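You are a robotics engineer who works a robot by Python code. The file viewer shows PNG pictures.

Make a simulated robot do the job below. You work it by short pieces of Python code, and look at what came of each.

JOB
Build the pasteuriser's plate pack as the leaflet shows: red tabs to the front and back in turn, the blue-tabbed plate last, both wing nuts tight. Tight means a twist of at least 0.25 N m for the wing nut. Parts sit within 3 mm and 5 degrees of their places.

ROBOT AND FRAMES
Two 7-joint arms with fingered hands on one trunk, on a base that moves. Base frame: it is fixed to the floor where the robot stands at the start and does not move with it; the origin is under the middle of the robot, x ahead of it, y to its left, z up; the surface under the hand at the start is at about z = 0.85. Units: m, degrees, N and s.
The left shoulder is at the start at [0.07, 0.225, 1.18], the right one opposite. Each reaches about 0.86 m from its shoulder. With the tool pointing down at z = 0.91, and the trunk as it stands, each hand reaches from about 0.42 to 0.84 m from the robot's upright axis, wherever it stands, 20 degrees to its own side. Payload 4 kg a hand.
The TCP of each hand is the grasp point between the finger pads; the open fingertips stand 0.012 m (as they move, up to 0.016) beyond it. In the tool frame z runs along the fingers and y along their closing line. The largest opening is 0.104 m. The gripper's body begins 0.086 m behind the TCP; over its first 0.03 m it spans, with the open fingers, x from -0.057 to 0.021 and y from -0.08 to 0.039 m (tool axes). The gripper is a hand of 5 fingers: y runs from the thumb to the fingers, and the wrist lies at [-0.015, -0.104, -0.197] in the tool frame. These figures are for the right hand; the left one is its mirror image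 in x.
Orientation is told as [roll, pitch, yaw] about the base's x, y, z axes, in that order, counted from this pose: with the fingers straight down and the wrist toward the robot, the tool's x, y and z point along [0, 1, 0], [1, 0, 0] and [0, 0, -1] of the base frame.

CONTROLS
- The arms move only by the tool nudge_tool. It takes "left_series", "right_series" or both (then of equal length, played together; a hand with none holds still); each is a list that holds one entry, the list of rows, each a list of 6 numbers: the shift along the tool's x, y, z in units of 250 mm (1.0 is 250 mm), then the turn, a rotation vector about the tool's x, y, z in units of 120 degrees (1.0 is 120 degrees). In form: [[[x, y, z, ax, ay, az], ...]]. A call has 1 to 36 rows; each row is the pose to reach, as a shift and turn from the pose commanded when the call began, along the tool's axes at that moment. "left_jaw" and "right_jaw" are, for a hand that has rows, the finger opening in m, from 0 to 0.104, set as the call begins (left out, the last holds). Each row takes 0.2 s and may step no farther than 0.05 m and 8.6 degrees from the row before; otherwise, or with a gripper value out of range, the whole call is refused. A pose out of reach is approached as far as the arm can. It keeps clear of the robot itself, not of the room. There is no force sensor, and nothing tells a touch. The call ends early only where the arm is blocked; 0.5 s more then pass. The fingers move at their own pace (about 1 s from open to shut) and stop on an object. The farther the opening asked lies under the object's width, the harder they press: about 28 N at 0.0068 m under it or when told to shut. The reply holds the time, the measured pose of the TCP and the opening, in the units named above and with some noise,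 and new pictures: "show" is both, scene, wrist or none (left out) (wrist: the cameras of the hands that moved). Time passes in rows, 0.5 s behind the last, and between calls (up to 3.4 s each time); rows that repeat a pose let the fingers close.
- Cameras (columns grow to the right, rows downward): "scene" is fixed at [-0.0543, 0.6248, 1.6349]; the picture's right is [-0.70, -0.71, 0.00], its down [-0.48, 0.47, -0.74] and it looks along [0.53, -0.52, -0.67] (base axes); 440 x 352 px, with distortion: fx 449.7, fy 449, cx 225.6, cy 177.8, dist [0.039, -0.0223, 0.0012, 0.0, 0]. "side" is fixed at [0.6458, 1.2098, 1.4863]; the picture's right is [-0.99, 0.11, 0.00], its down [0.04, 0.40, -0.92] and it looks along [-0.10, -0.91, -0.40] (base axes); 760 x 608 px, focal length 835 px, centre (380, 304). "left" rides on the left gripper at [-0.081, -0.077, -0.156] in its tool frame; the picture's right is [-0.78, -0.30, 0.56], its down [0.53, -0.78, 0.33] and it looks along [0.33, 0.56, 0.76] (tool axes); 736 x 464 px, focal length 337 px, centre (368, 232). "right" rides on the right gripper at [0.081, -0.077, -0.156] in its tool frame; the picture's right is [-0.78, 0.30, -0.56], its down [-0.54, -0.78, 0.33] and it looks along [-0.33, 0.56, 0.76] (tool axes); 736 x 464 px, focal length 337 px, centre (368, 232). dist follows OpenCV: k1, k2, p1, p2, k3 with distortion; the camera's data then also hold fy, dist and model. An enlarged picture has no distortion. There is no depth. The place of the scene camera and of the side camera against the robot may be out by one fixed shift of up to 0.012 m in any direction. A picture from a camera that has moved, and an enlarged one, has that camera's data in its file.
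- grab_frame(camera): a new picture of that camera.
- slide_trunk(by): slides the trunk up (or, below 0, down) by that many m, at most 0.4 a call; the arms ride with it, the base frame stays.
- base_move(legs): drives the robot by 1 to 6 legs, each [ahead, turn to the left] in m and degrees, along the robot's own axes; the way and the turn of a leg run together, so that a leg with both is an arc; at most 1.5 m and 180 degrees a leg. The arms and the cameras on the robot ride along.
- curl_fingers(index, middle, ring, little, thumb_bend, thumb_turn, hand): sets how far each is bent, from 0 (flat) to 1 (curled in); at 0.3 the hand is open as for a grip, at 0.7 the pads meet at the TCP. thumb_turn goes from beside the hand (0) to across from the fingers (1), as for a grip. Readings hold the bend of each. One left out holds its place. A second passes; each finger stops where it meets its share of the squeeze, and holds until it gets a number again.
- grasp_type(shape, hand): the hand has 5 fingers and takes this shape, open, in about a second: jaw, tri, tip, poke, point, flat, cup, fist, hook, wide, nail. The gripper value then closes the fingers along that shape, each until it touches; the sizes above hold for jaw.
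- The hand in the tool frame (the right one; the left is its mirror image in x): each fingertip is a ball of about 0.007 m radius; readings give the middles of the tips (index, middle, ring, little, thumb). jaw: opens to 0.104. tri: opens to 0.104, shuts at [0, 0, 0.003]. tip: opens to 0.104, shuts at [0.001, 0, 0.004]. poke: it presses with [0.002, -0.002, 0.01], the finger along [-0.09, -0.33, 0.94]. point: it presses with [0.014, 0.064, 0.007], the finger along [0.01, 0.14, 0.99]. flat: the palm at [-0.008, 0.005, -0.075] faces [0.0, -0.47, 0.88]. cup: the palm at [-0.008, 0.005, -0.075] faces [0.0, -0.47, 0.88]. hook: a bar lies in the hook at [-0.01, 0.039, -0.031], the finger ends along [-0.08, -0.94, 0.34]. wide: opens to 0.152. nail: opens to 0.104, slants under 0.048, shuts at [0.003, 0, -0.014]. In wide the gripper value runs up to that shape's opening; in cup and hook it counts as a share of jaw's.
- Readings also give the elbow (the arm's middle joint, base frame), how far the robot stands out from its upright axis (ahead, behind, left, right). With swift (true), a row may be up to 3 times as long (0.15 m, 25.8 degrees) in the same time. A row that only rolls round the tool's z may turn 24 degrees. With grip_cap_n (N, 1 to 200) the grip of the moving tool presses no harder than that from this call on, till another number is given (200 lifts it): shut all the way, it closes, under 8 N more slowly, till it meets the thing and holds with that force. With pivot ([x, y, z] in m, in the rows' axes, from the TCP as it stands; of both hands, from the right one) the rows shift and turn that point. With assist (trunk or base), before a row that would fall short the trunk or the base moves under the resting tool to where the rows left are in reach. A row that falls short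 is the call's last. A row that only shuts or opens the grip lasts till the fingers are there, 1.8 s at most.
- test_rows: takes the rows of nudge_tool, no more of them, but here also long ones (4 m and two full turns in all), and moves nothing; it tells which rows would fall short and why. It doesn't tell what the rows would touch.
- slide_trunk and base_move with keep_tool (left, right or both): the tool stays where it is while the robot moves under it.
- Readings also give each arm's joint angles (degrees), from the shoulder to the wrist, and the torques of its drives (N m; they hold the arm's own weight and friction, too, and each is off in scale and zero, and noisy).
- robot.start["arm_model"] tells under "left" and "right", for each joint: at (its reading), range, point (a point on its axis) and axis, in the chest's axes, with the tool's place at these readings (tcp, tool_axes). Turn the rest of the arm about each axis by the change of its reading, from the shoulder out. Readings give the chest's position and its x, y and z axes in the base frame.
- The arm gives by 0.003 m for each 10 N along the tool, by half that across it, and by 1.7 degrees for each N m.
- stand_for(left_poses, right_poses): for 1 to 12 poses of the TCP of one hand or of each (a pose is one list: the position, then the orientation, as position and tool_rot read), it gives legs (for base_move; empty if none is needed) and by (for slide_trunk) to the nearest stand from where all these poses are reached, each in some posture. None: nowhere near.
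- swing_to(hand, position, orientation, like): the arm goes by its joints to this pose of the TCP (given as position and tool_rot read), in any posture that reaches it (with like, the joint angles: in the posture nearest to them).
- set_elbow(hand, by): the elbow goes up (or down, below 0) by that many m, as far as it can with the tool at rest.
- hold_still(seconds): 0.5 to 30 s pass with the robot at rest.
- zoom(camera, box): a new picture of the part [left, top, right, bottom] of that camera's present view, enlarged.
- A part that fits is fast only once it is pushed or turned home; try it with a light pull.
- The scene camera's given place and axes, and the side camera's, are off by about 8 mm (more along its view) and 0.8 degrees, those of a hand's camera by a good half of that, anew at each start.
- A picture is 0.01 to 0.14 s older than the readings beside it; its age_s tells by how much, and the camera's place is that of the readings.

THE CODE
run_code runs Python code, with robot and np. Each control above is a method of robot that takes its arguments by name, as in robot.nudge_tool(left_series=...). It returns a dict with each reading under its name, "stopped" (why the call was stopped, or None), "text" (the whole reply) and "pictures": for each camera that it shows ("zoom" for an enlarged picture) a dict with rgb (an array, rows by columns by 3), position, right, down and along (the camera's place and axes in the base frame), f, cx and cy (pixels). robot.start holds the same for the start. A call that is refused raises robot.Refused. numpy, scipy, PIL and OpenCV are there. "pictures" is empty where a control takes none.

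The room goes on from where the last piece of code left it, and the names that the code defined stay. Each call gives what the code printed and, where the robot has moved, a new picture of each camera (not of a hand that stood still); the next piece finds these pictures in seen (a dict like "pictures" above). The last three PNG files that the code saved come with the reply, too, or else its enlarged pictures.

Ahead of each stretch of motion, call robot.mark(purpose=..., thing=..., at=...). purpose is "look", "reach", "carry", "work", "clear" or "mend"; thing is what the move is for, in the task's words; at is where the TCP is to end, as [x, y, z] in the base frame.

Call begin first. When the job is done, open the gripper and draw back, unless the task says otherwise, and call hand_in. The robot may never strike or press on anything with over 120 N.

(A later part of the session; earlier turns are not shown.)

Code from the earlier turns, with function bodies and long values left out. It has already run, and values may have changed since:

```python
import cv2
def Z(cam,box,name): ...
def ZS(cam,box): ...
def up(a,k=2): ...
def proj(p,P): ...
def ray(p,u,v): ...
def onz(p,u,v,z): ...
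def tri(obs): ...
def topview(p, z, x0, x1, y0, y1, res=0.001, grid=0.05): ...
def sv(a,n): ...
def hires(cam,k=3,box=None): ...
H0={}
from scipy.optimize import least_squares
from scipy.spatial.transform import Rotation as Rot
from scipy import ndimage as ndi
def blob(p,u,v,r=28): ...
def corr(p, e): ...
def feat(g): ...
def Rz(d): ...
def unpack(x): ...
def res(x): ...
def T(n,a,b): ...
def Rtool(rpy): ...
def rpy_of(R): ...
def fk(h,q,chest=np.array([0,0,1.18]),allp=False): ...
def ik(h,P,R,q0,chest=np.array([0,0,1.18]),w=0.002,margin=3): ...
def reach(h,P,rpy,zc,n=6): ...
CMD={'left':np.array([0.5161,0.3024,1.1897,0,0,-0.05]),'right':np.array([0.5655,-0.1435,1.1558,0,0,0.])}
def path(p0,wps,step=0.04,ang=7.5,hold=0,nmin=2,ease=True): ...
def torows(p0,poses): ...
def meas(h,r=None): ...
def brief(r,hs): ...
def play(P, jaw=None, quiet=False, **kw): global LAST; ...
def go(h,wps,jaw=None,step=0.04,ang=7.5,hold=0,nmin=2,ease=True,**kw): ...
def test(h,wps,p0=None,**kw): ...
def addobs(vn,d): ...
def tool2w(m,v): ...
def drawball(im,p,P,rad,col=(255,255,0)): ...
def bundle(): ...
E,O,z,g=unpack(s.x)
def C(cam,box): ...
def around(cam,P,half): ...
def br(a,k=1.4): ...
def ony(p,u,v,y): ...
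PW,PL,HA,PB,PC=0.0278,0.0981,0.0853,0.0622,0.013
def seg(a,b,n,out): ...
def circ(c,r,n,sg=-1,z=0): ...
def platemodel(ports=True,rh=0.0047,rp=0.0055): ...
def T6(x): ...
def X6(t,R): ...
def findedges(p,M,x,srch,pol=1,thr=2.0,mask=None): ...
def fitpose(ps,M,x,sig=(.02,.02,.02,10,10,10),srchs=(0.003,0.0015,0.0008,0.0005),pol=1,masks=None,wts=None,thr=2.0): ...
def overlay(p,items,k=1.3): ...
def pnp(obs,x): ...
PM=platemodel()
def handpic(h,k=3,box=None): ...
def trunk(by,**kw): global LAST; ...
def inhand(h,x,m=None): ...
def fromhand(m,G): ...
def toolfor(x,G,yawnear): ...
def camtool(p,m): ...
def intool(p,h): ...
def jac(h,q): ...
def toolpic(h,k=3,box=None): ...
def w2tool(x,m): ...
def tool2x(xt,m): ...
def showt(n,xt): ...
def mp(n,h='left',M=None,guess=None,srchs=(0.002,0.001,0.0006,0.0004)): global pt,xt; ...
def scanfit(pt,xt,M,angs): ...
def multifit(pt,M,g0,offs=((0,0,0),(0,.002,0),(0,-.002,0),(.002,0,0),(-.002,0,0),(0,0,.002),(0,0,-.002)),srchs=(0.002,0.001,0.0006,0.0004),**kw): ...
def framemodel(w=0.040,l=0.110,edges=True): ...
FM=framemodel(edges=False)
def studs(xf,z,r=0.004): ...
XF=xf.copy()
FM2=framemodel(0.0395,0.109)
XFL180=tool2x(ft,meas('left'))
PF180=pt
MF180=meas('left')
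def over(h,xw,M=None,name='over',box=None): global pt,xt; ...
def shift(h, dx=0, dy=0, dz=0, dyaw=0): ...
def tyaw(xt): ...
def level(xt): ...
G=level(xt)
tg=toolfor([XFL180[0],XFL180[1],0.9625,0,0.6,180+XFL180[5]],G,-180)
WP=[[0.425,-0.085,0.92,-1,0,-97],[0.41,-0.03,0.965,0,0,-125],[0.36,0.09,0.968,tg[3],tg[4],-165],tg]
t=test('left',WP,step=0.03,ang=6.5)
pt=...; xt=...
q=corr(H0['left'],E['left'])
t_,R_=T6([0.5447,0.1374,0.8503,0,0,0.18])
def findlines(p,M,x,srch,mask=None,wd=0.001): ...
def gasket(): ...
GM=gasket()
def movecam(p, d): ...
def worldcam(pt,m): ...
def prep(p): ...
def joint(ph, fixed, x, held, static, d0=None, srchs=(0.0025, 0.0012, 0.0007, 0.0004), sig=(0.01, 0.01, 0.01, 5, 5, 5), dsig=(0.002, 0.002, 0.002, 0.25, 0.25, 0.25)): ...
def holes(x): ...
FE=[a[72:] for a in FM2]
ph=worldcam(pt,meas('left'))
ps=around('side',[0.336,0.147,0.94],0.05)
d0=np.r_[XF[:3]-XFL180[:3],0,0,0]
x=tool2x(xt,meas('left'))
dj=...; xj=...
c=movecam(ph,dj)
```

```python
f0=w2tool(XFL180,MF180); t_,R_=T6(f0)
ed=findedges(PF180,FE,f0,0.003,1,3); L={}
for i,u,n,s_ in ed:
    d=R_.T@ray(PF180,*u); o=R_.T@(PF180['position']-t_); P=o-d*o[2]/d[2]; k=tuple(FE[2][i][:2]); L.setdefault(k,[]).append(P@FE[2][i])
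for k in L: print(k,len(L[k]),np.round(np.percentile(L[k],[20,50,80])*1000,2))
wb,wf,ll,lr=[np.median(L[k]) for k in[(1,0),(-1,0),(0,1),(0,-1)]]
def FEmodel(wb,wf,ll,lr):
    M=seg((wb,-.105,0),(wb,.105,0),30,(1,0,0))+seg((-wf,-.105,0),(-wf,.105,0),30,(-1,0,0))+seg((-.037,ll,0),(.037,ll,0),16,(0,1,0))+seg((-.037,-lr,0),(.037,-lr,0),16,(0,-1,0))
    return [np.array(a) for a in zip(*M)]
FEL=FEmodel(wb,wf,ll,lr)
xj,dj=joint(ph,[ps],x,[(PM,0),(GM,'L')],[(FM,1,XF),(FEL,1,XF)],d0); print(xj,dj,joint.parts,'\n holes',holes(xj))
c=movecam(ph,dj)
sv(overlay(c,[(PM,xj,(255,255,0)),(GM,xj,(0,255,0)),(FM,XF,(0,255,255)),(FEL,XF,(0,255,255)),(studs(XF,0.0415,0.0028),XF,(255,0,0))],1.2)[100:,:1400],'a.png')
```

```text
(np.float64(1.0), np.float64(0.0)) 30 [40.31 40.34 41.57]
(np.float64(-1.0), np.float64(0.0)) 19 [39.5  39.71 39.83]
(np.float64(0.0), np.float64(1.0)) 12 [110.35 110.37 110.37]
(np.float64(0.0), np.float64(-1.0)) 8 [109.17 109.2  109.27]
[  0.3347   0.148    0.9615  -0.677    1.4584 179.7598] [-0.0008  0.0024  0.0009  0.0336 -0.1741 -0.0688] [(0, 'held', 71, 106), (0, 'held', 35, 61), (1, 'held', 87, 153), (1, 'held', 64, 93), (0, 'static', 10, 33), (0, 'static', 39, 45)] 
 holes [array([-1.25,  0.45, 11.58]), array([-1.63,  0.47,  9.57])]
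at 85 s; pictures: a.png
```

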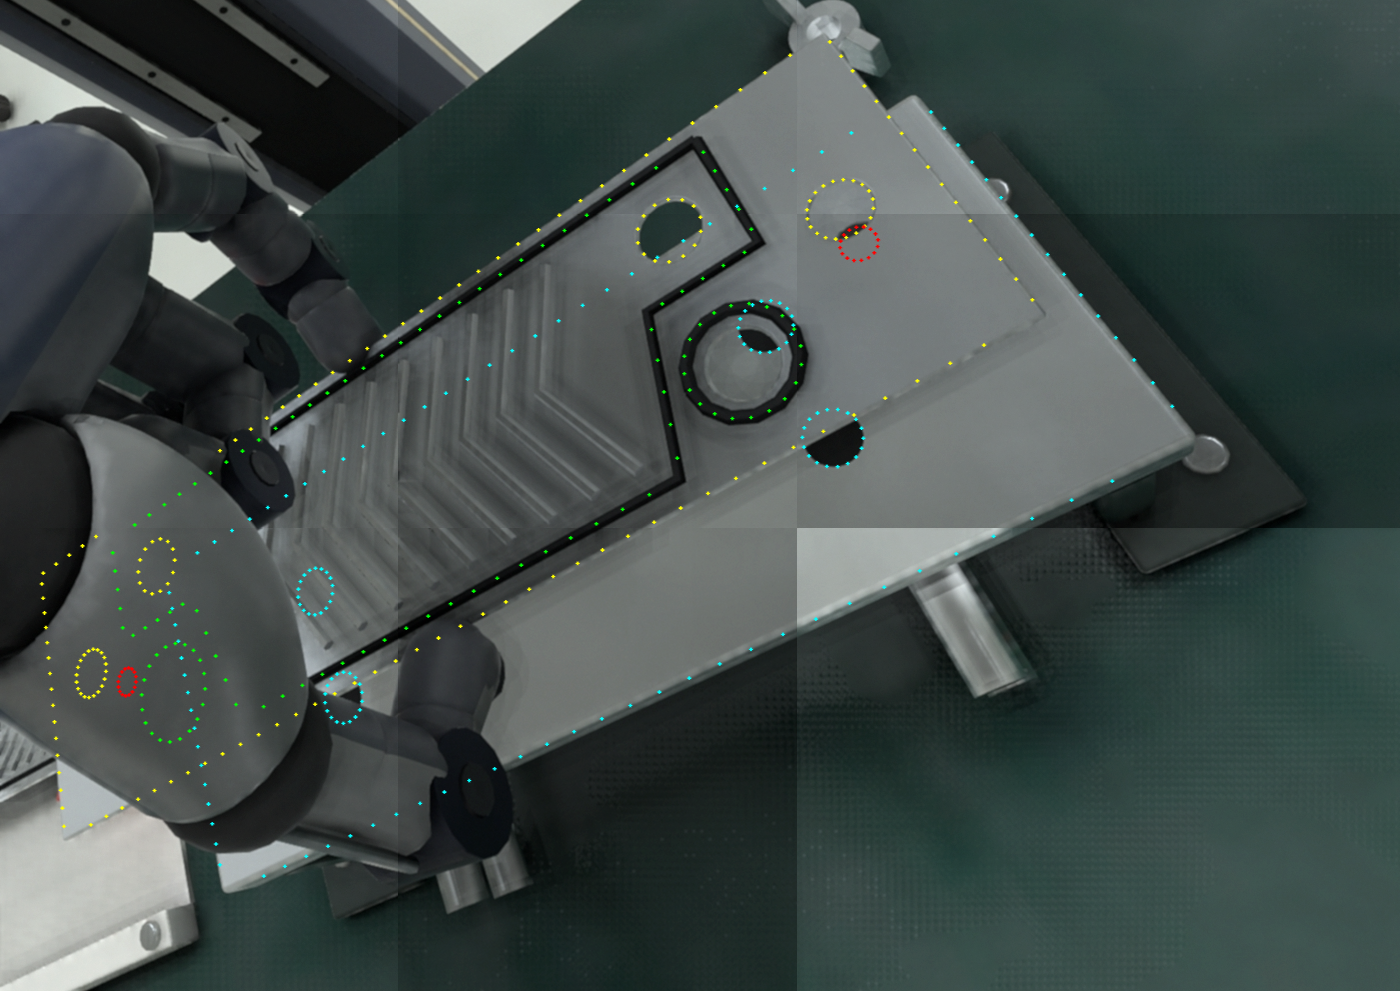

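```python
def corrected(h,x,ztop,gain=1.0):
    t,R=T6(x); yaw=XF[5]+180*round((x[5]-XF[5])/180); t2,R2=T6([XF[0],XF[1],ztop,0,0,yaw]); dR=R2@R.T
    c=CMD[h]; m=meas(h); P=c[:3]+(t2-t)+(dR-np.eye(3))@(m[:3]-t); o=rpy_of(dR@Rtool(c[3:])); o[2]+=360*round((c[5]-o[2])/360)
    return np.r_[P,o]
HBW={'left':[225,100,736,464],'right':[0,100,511,464]}
def look(h,held,static,d0,show=True,extra=()):
    global xt,xj,dj,ph,ps,pt
    pt=toolpic(h,3,HBW[h]); m=meas(h); ph=worldcam(pt,m); x=tool2x(xt,m); x[:3]+=d0[:3]
    ps=around('side',[0.336,0.147,0.5*(x[2]+0.915)],0.05)
    xj,dj=joint(ph,[ps]+list(extra),x,held,static,np.r_[d0[:3],0,0,0]); c=movecam(ph,dj)
    # pose in the tool frame, as the hand camera sees it
    A=np.stack([c[k] for k in('right','down','along')],1); B=np.stack([pt[k] for k in('right','down','along')],1); t,R=T6(xj)
    xt=X6(pt['position']+B@A.T@(t-c['position']),B@A.T@R)
    print('pose',xj,'cam',dj,joint.parts,'\n holes',holes(xj)); fitpose.n=joint.n; showt(' in hand',xt)
    if show:
        it=[(M,xj,(255,255,0) if k!='L' else (0,255,0)) for M,k in held]+[(M,xs,(0,255,255)) for M,k,xs in static]+[(studs(XF,0.0415,0.0028),XF,(255,0,0))]
        sv(overlay(c,it,1.2),'a.png'); sv(up(overlay(ps,it[-1:],1.2),1.5),'b.png')
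HELD=[(PM,0),(GM,'L')]; STAT={'left':[(FM,1,XF),(FEL,1,XF)]}
p=corrected('left',xj,0.9545); print(p)
r=go('left',[p],step=0.003)
look('left',HELD,STAT['left'],dj)
```

```text
[   0.3377    0.1446    0.9464    1.2936    0.7523 -179.6906]
left t 86.0 at [   0.337     0.145     0.9449    1.4       1.     -179.7   ] err mm [-0.7  0.4 -1.5] deg [ 0.1  0.2 -0. ] gap 0.0546 stopped None
   tips [-0.0011, 0.0318, -0.0086] [0.009, -0.0027, -0.0585] [-0.0003, -0.0326, -0.0097] q [68.2, 39.6, -88.0, 109.6, 104.5, -95.4, -109.5] chest z 1.2785
   tau [13.01, -0.7, 5.39, 1.64, 0.41, -0.22, 0.01]
pose [  0.3357   0.1483   0.9535   0.3546   0.843  178.6661] cam [-0.001   0.0035  0.0002  0.2595 -0.3174 -0.1929] [(0, 'held', 65, 106), (0, 'held', 42, 60), (1, 'held', 80, 148), (1, 'held', 64, 94), (0, 'static', 9, 22), (0, 'static', 38, 47)] 
 holes [array([1.41, 0.67, 2.06]), array([-2.3 ,  0.72,  3.13])]
 in hand tool mm [ 0.39  0.07 -8.42] rpy(tool level) [-0.75 -0.5  -1.43] n 298
at 86 s; pictures: scene, left, side, a.png, b.png
```

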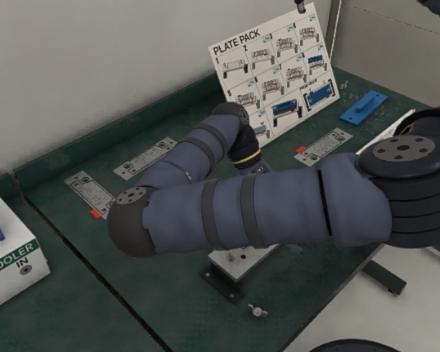

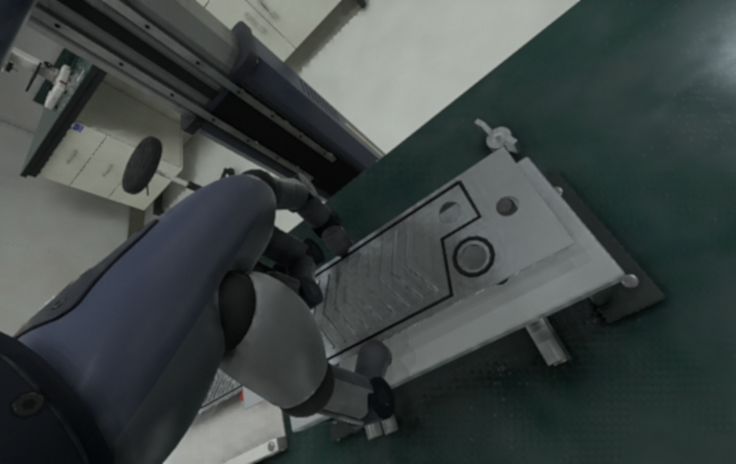

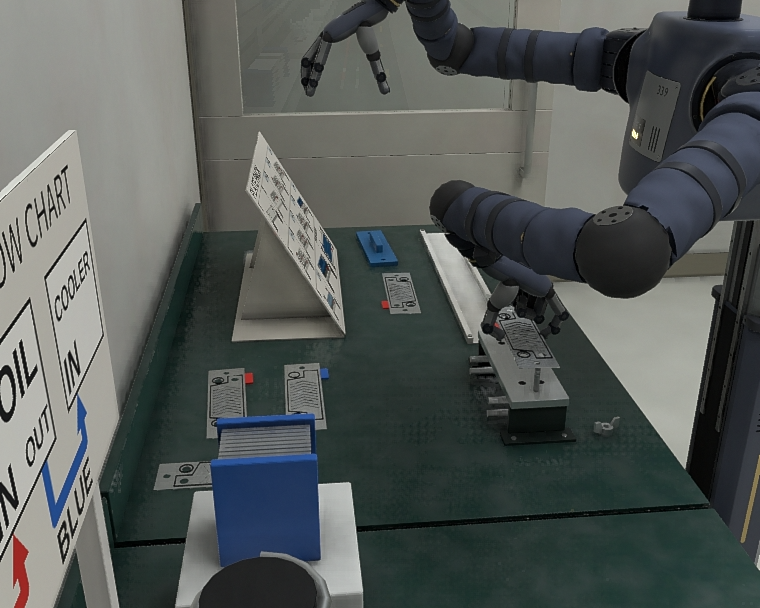

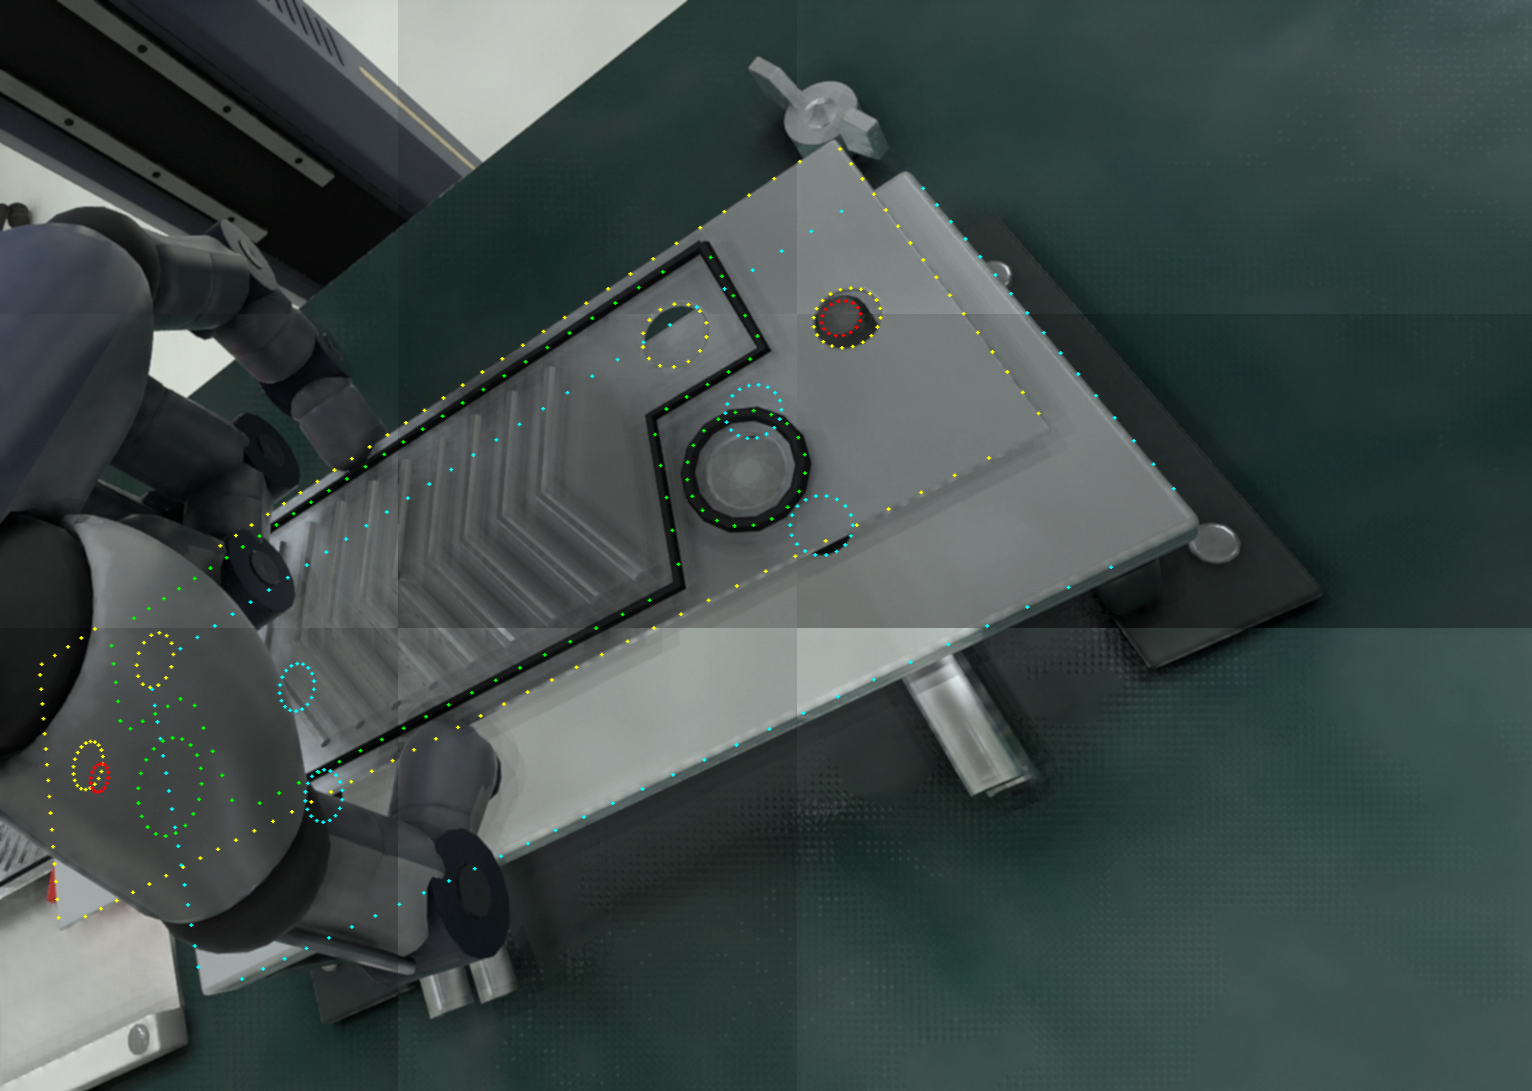

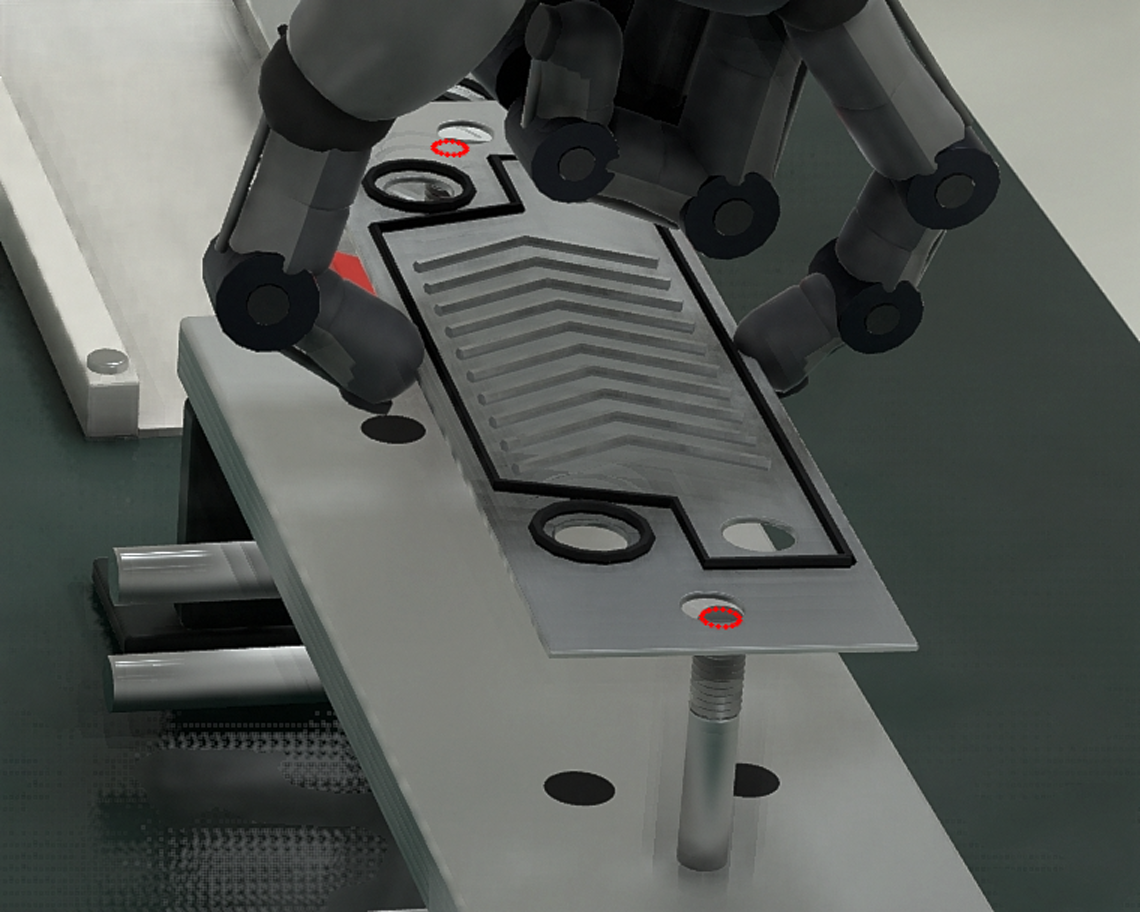

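```python
def worst(x): return max(np.hypot(*h[:2]) for h in holes(x))
p=corrected('left',xj,0.9535); r=go('left',[p],step=0.003)
look('left',HELD,STAT['left'],dj)
if worst(xj)<1.2:
    p=corrected('left',xj,0.9425); r=go('left',[p],step=0.003)
    look('left',HELD,STAT['left'],dj)
```

```text
left t 86.7 at [   0.3372    0.1443    0.9454    0.9      -0.1    -178.2   ] err mm [-0.9  0.3 -0.9] deg [-0.  -0.   0.3] gap 0.0546 stopped None
   tips [-0.0011, 0.0318, -0.0086] [0.009, -0.0027, -0.0585] [-0.0003, -0.0326, -0.0097] q [68.1, 39.3, -87.8, 108.5, 105.6, -95.6, -108.8] chest z 1.2785
   tau [12.84, 0.22, 5.75, 1.72, 0.5, -0.21, 0.08]
pose [   0.3366    0.1473    0.9538    0.2713   -0.2604 -179.8409] cam [-0.0005  0.0034 -0.0001  0.1465 -0.293  -0.239 ] [(0, 'held', 64, 105), (0, 'held', 42, 58), (1, 'held', 72, 145), (1, 'held', 61, 93), (0, 'static', 12, 25), (0, 'static', 39, 46)] 
 holes [array([ 0.05, -0.24,  2.43]), array([ 0.81, -0.24,  3.24])]
 in hand tool mm [ 0.41  0.07 -8.39] rpy(tool level) [-0.49 -0.48 -1.4 ] n 290
left t 88.3 at [   0.3366    0.1447    0.9349    0.8       0.2    -178.6   ] err mm [-1.1  0.4 -0.2] deg [0.1 0.  0.1] gap 0.0544 stopped None
   tips [-0.0011, 0.0318, -0.0086] [0.009, -0.0027, -0.0585] [-0.0013, -0.0333, -0.0102] q [67.2, 39.0, -88.4, 108.1, 104.0, -95.1, -109.4] chest z 1.2785
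   tau [12.54, -0.57, 5.15, 1.32, 0.34, -0.31, 0.0]
pose [  0.3357   0.1479   0.943    0.7331   0.4079 177.9231] cam [-0.0003  0.0035  0.0006  0.5463 -0.1777 -0.3706] [(0, 'held', 35, 103), (0, 'held', 12, 43), (1, 'held', 47, 106), (1, 'held', 34, 53), (0, 'static', 3, 11), (0, 'static', 41, 49)] 
 holes [array([ 2.48,  0.26, -9.03]), array([-3.44,  0.39, -6.84])]
 in hand tool mm [ 0.3   0.51 -7.55] rpy(tool level) [ 0.5   0.01 -3.1 ] n 172
at 88 s; pictures: scene, left, side, a.png, b.png
```

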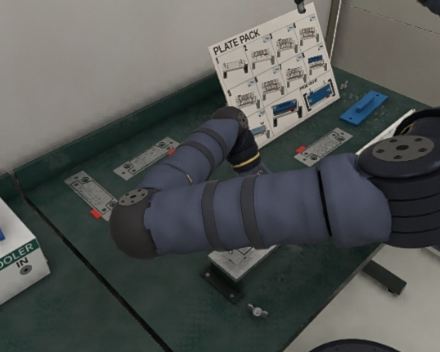

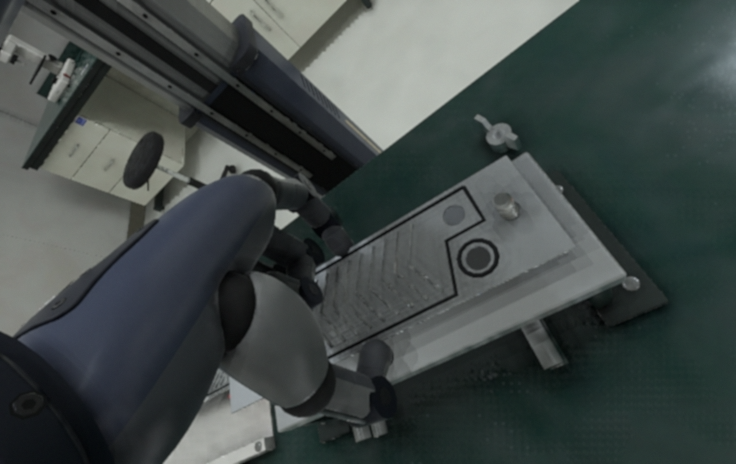

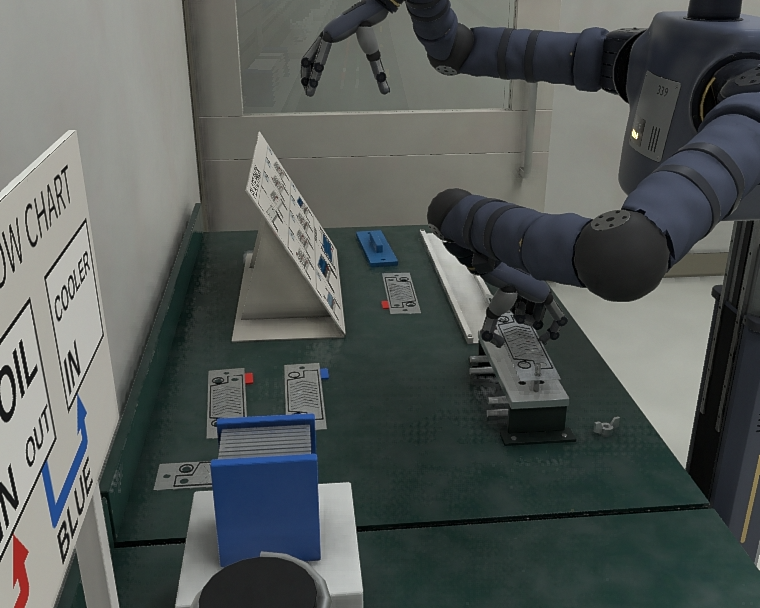

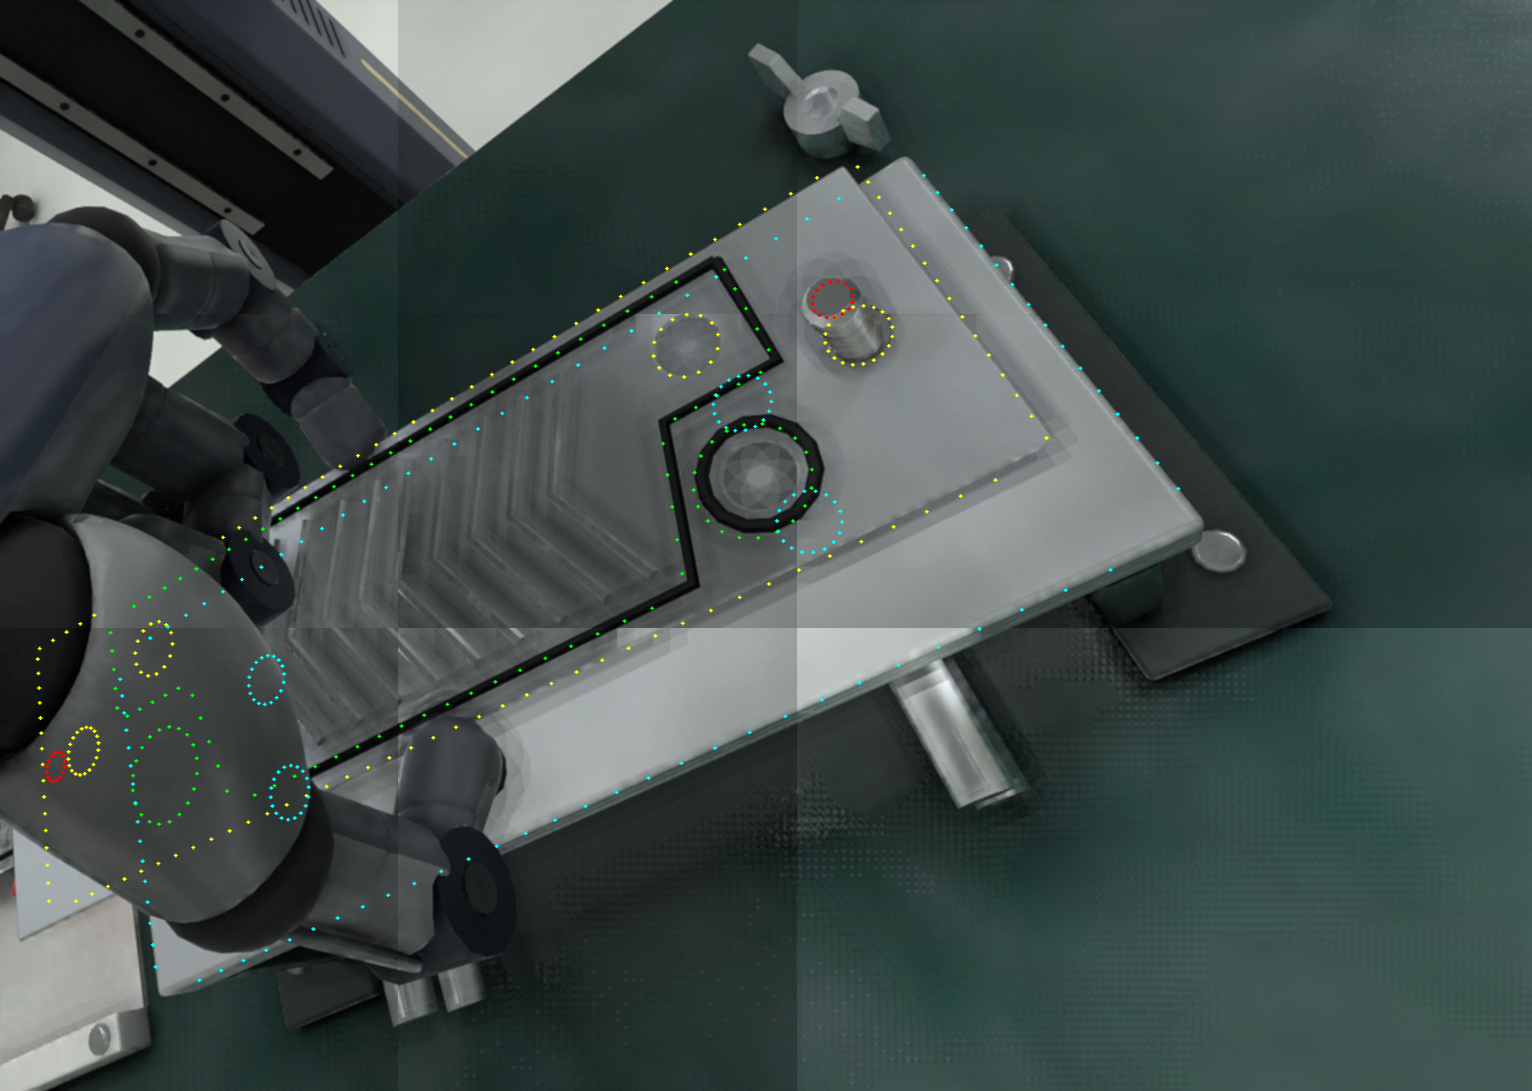

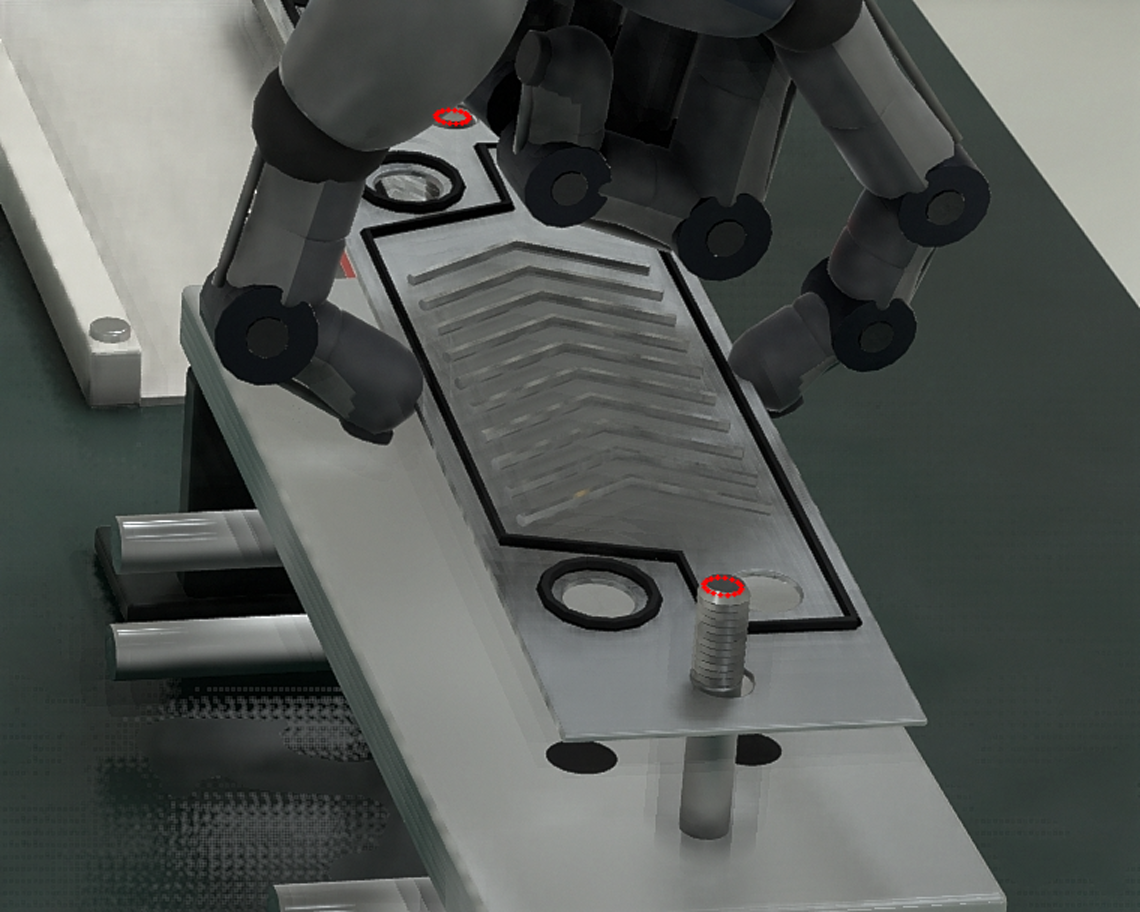

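```python
best=None
for rl in (3,4.5,6):
    x=np.array([XF[0],XF[1],0.9435,rl,0,179.9]); y,d=joint(ph,[ps],x,HELD,STAT['left'],dj)
    if best is None or joint.n>best[0]: best=(joint.n,y,d,joint.parts)
_,xj,dj,parts=best; print(xj,dj,parts,holes(xj))
sv(up(br(ps['rgb'][30:180,220:420],1.3),6),'a.png')
p=around('scene',[0.336,0.07,0.95],0.05); sv(up(br(p['rgb']),2),'b.png')
```

```text
[  0.3359   0.1487   0.9435   5.6759   0.4083 180.5784] [-0.0005  0.0038 -0.      0.2593 -0.4408 -0.3082] [(0, 'held', 60, 112), (0, 'held', 43, 59), (1, 'held', 55, 132), (1, 'held', 53, 89), (0, 'static', 4, 12), (0, 'static', 39, 50)] [array([ -1.18,   0.66, -15.9 ]), array([0.7 , 1.51, 0.98])]
at 88 s; pictures: a.png, b.png
```

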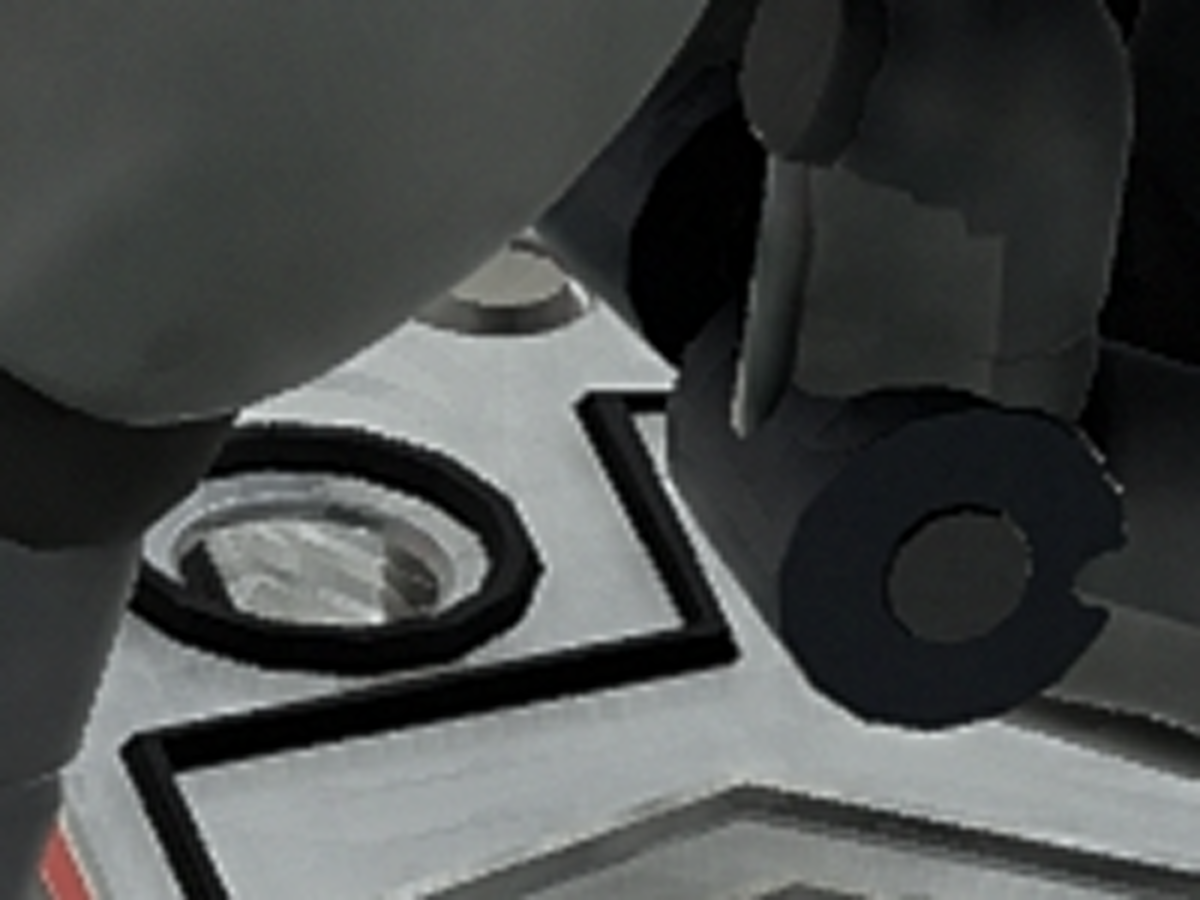

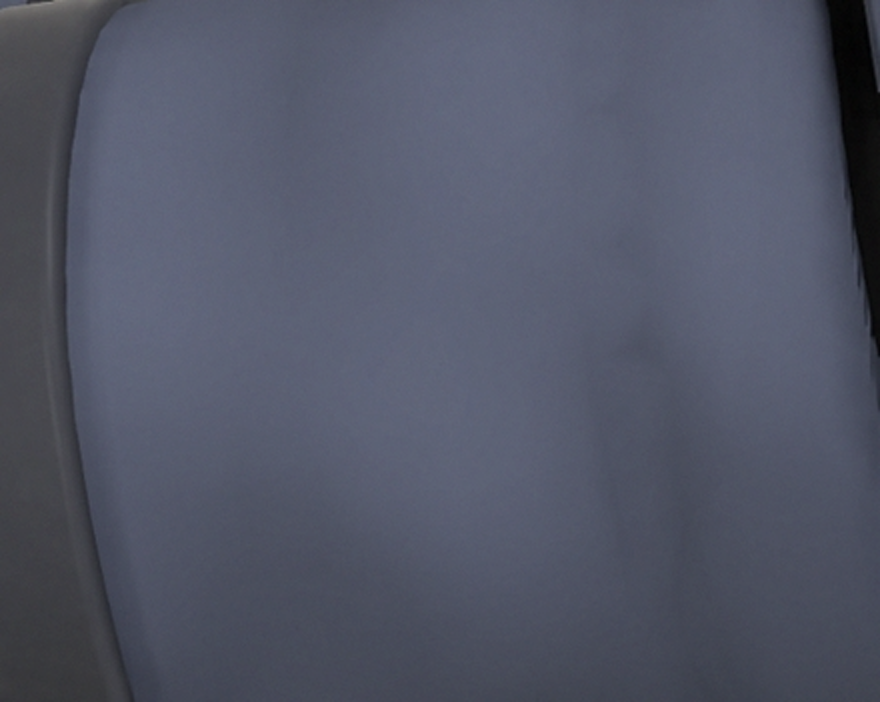

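```python
def sync(h):
    global xt
    c=movecam(ph,dj); A=np.stack([c[k] for k in('right','down','along')],1); B=np.stack([pt[k] for k in('right','down','along')],1); t,R=T6(xj)
    xt=X6(pt['position']+B@A.T@(t-c['position']),B@A.T@R)
def look(h,held,static,d0,show=True,extra=(),rolls=(0,)):
    global xt,xj,dj,ph,ps,pt
    pt=toolpic(h,3,HBW[h]); m=meas(h); ph=worldcam(pt,m); x=tool2x(xt,m); x[:3]+=d0[:3]
    ps=around('side',[0.336,0.147,0.5*(x[2]+0.915)],0.05); best=None
    for rl in rolls:
        x1=x.copy(); x1[3]+=rl; y,d=joint(ph,[ps]+list(extra),x1,held,static,np.r_[d0[:3],0,0,0])
        if best is None or joint.n>best[0]: best=(joint.n,y,d,joint.parts)
    fitpose.n,xj,dj,parts=best; sync(h); c=movecam(ph,dj)
    print('pose',xj,'cam',dj,[p[2] for p in parts],'\n holes',holes(xj)); showt(' in hand',xt)
    if show:
        it=[(M,xj,(255,255,0) if k!='L' else (0,255,0)) for M,k in held]+[(M,xs,(0,255,255)) for M,k,xs in static]+[(studs(XF,0.0415,0.0028),XF,(255,0,0))]
        sv(overlay(c,it,1.2)[80:1050,:1350],'a.png'); sv(up(overlay(ps,it[-1:],1.2),1.4),'b.png')
sync('left')
p=corrected('left',xj,0.9435); p[1]-=0.0005
p1=p.copy(); p1[3]=CMD['left'][3]-1
r=go('left',[p1,p],step=0.001,ang=1.5)
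look('left',HELD,STAT['left'],dj,rolls=(0,2.5,5))
```

```text
left t 90.0 at [   0.3367    0.1438    0.9344   -4.8      -0.2    -179.3   ] err mm [-1.1  0.2 -0.3] deg [ 0.2 -0.1  0.1] gap 0.0544 stopped None
   tips [-0.0011, 0.0318, -0.0086] [0.009, -0.0027, -0.0585] [-0.0013, -0.0333, -0.0102] q [68.2, 35.4, -90.2, 106.2, 103.5, -98.2, -105.1] chest z 1.2785
   tau [13.59, -1.29, 5.51, 2.12, 0.58, -0.16, 0.03]
pose [   0.3371    0.1488    0.9446   -0.9534    1.0808 -178.9128] cam [-0.0008  0.0052 -0.0014 -0.9749 -0.1163  0.0697] [29, 37, 31, 9, 3, 39] 
 holes [array([-0.84,  1.15, -4.94]), array([ 2.74,  1.2 , -7.77])]
 in hand tool mm [ -0.76  -1.14 -11.19] rpy(tool level) [2.87 1.15 0.4 ] n 148
at 90 s; pictures: scene, left, side, a.png, b.png
```

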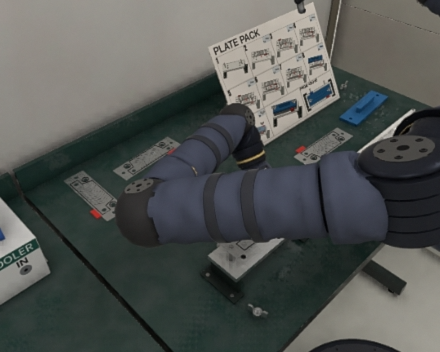

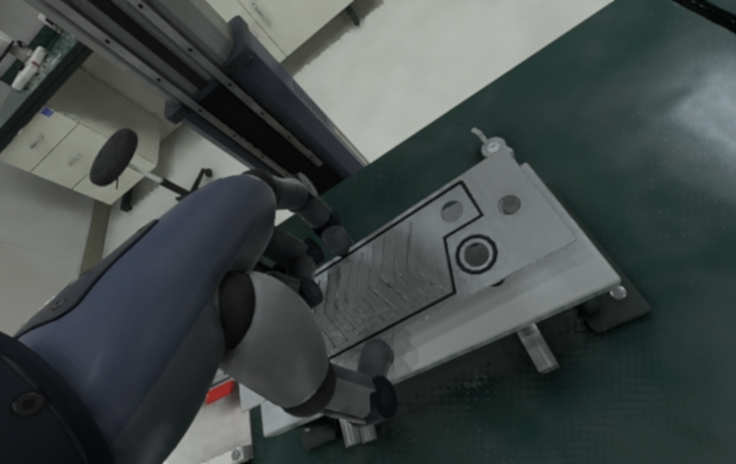

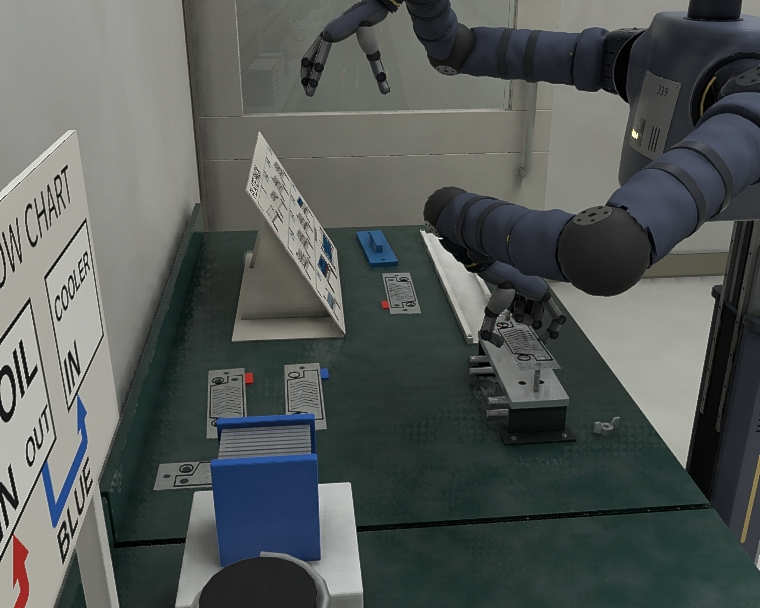

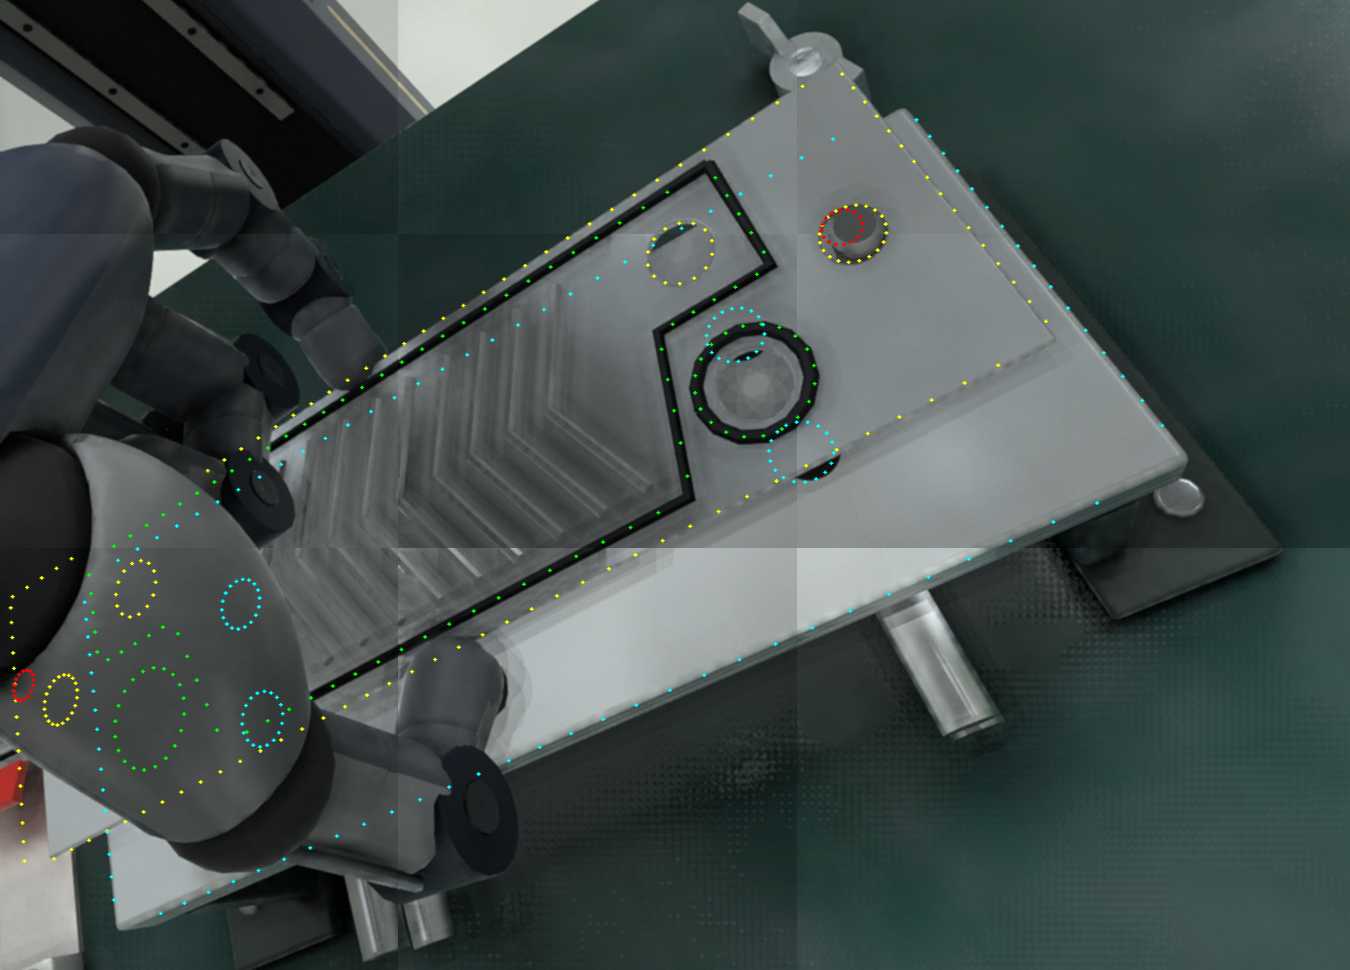

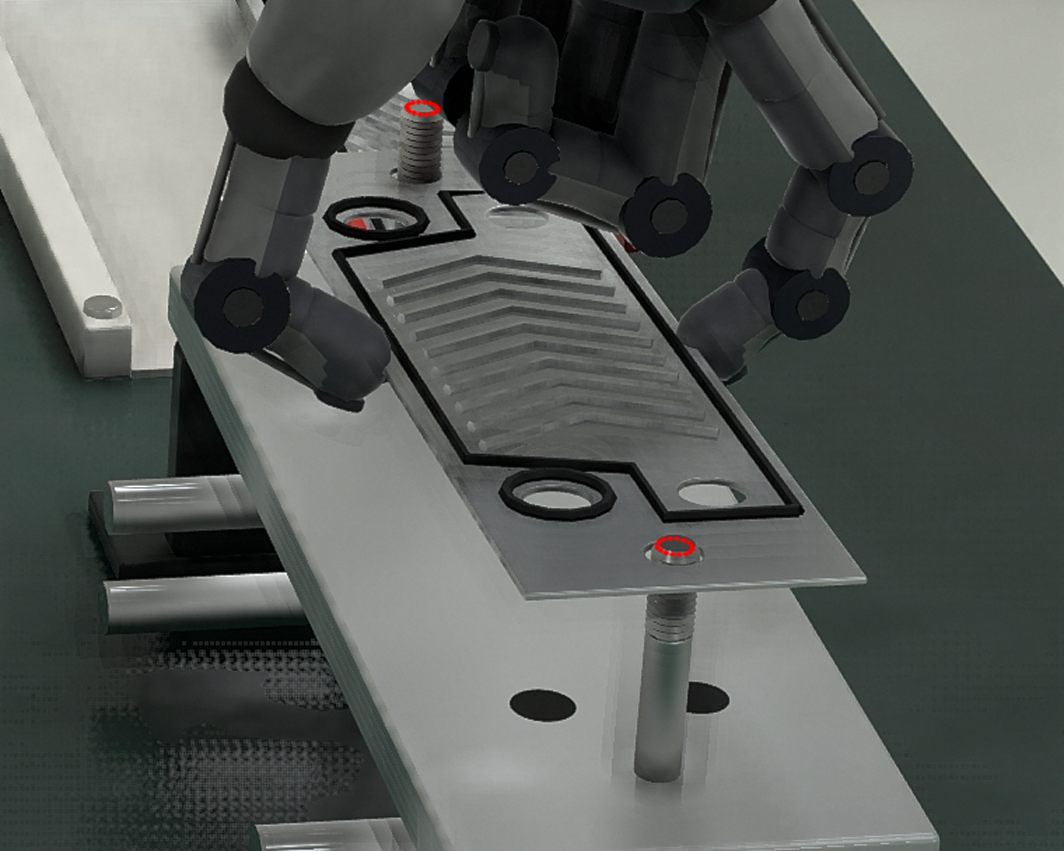

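```python
p=CMD['left'].copy(); p1=p.copy(); p1[2]-=0.0085; p1[3]=0.8; p1[5]=-179.0; p1[1]+=0.0003
p2=p1.copy(); p2[2]=0.9115
r=go('left',[p1,p2],step=0.004,ang=2)
look('left',HELD,STAT['left'],np.array([-0.0005,0.0035,0,0,0,0]),rolls=(-5,-2.5,0,2.5))
```

```text
left t 91.9 at [   0.338     0.1447    0.911     0.6      -0.2    -179.1   ] err mm [ 0.2  0.8 -0.5] deg [-0.2 -0.1 -0.1] gap 0.0544 stopped None
   tips [-0.0011, 0.0318, -0.0086] [0.009, -0.0027, -0.0585] [-0.0013, -0.0333, -0.0102] q [64.8, 38.0, -89.2, 105.4, 101.7, -94.3, -111.7] chest z 1.2785
   tau [12.5, 0.28, 4.95, 1.72, 0.24, -0.49, 0.1]
pose [   0.3363    0.1479    0.9207    5.9305   -0.0641 -179.8953] cam [-0.0012  0.0035  0.0011 -0.0236  0.142  -0.2024] [60, 35, 47, 45, 10, 51] 
 holes [array([ -0.17,  -0.16, -39.09]), array([  0.44,   0.76, -21.45])]
 in hand tool mm [ 0.29  0.39 -8.65] rpy(tool level) [ 5.31  0.27 -0.6 ] n 248
at 92 s; pictures: scene, left, side, a.png, b.png
```

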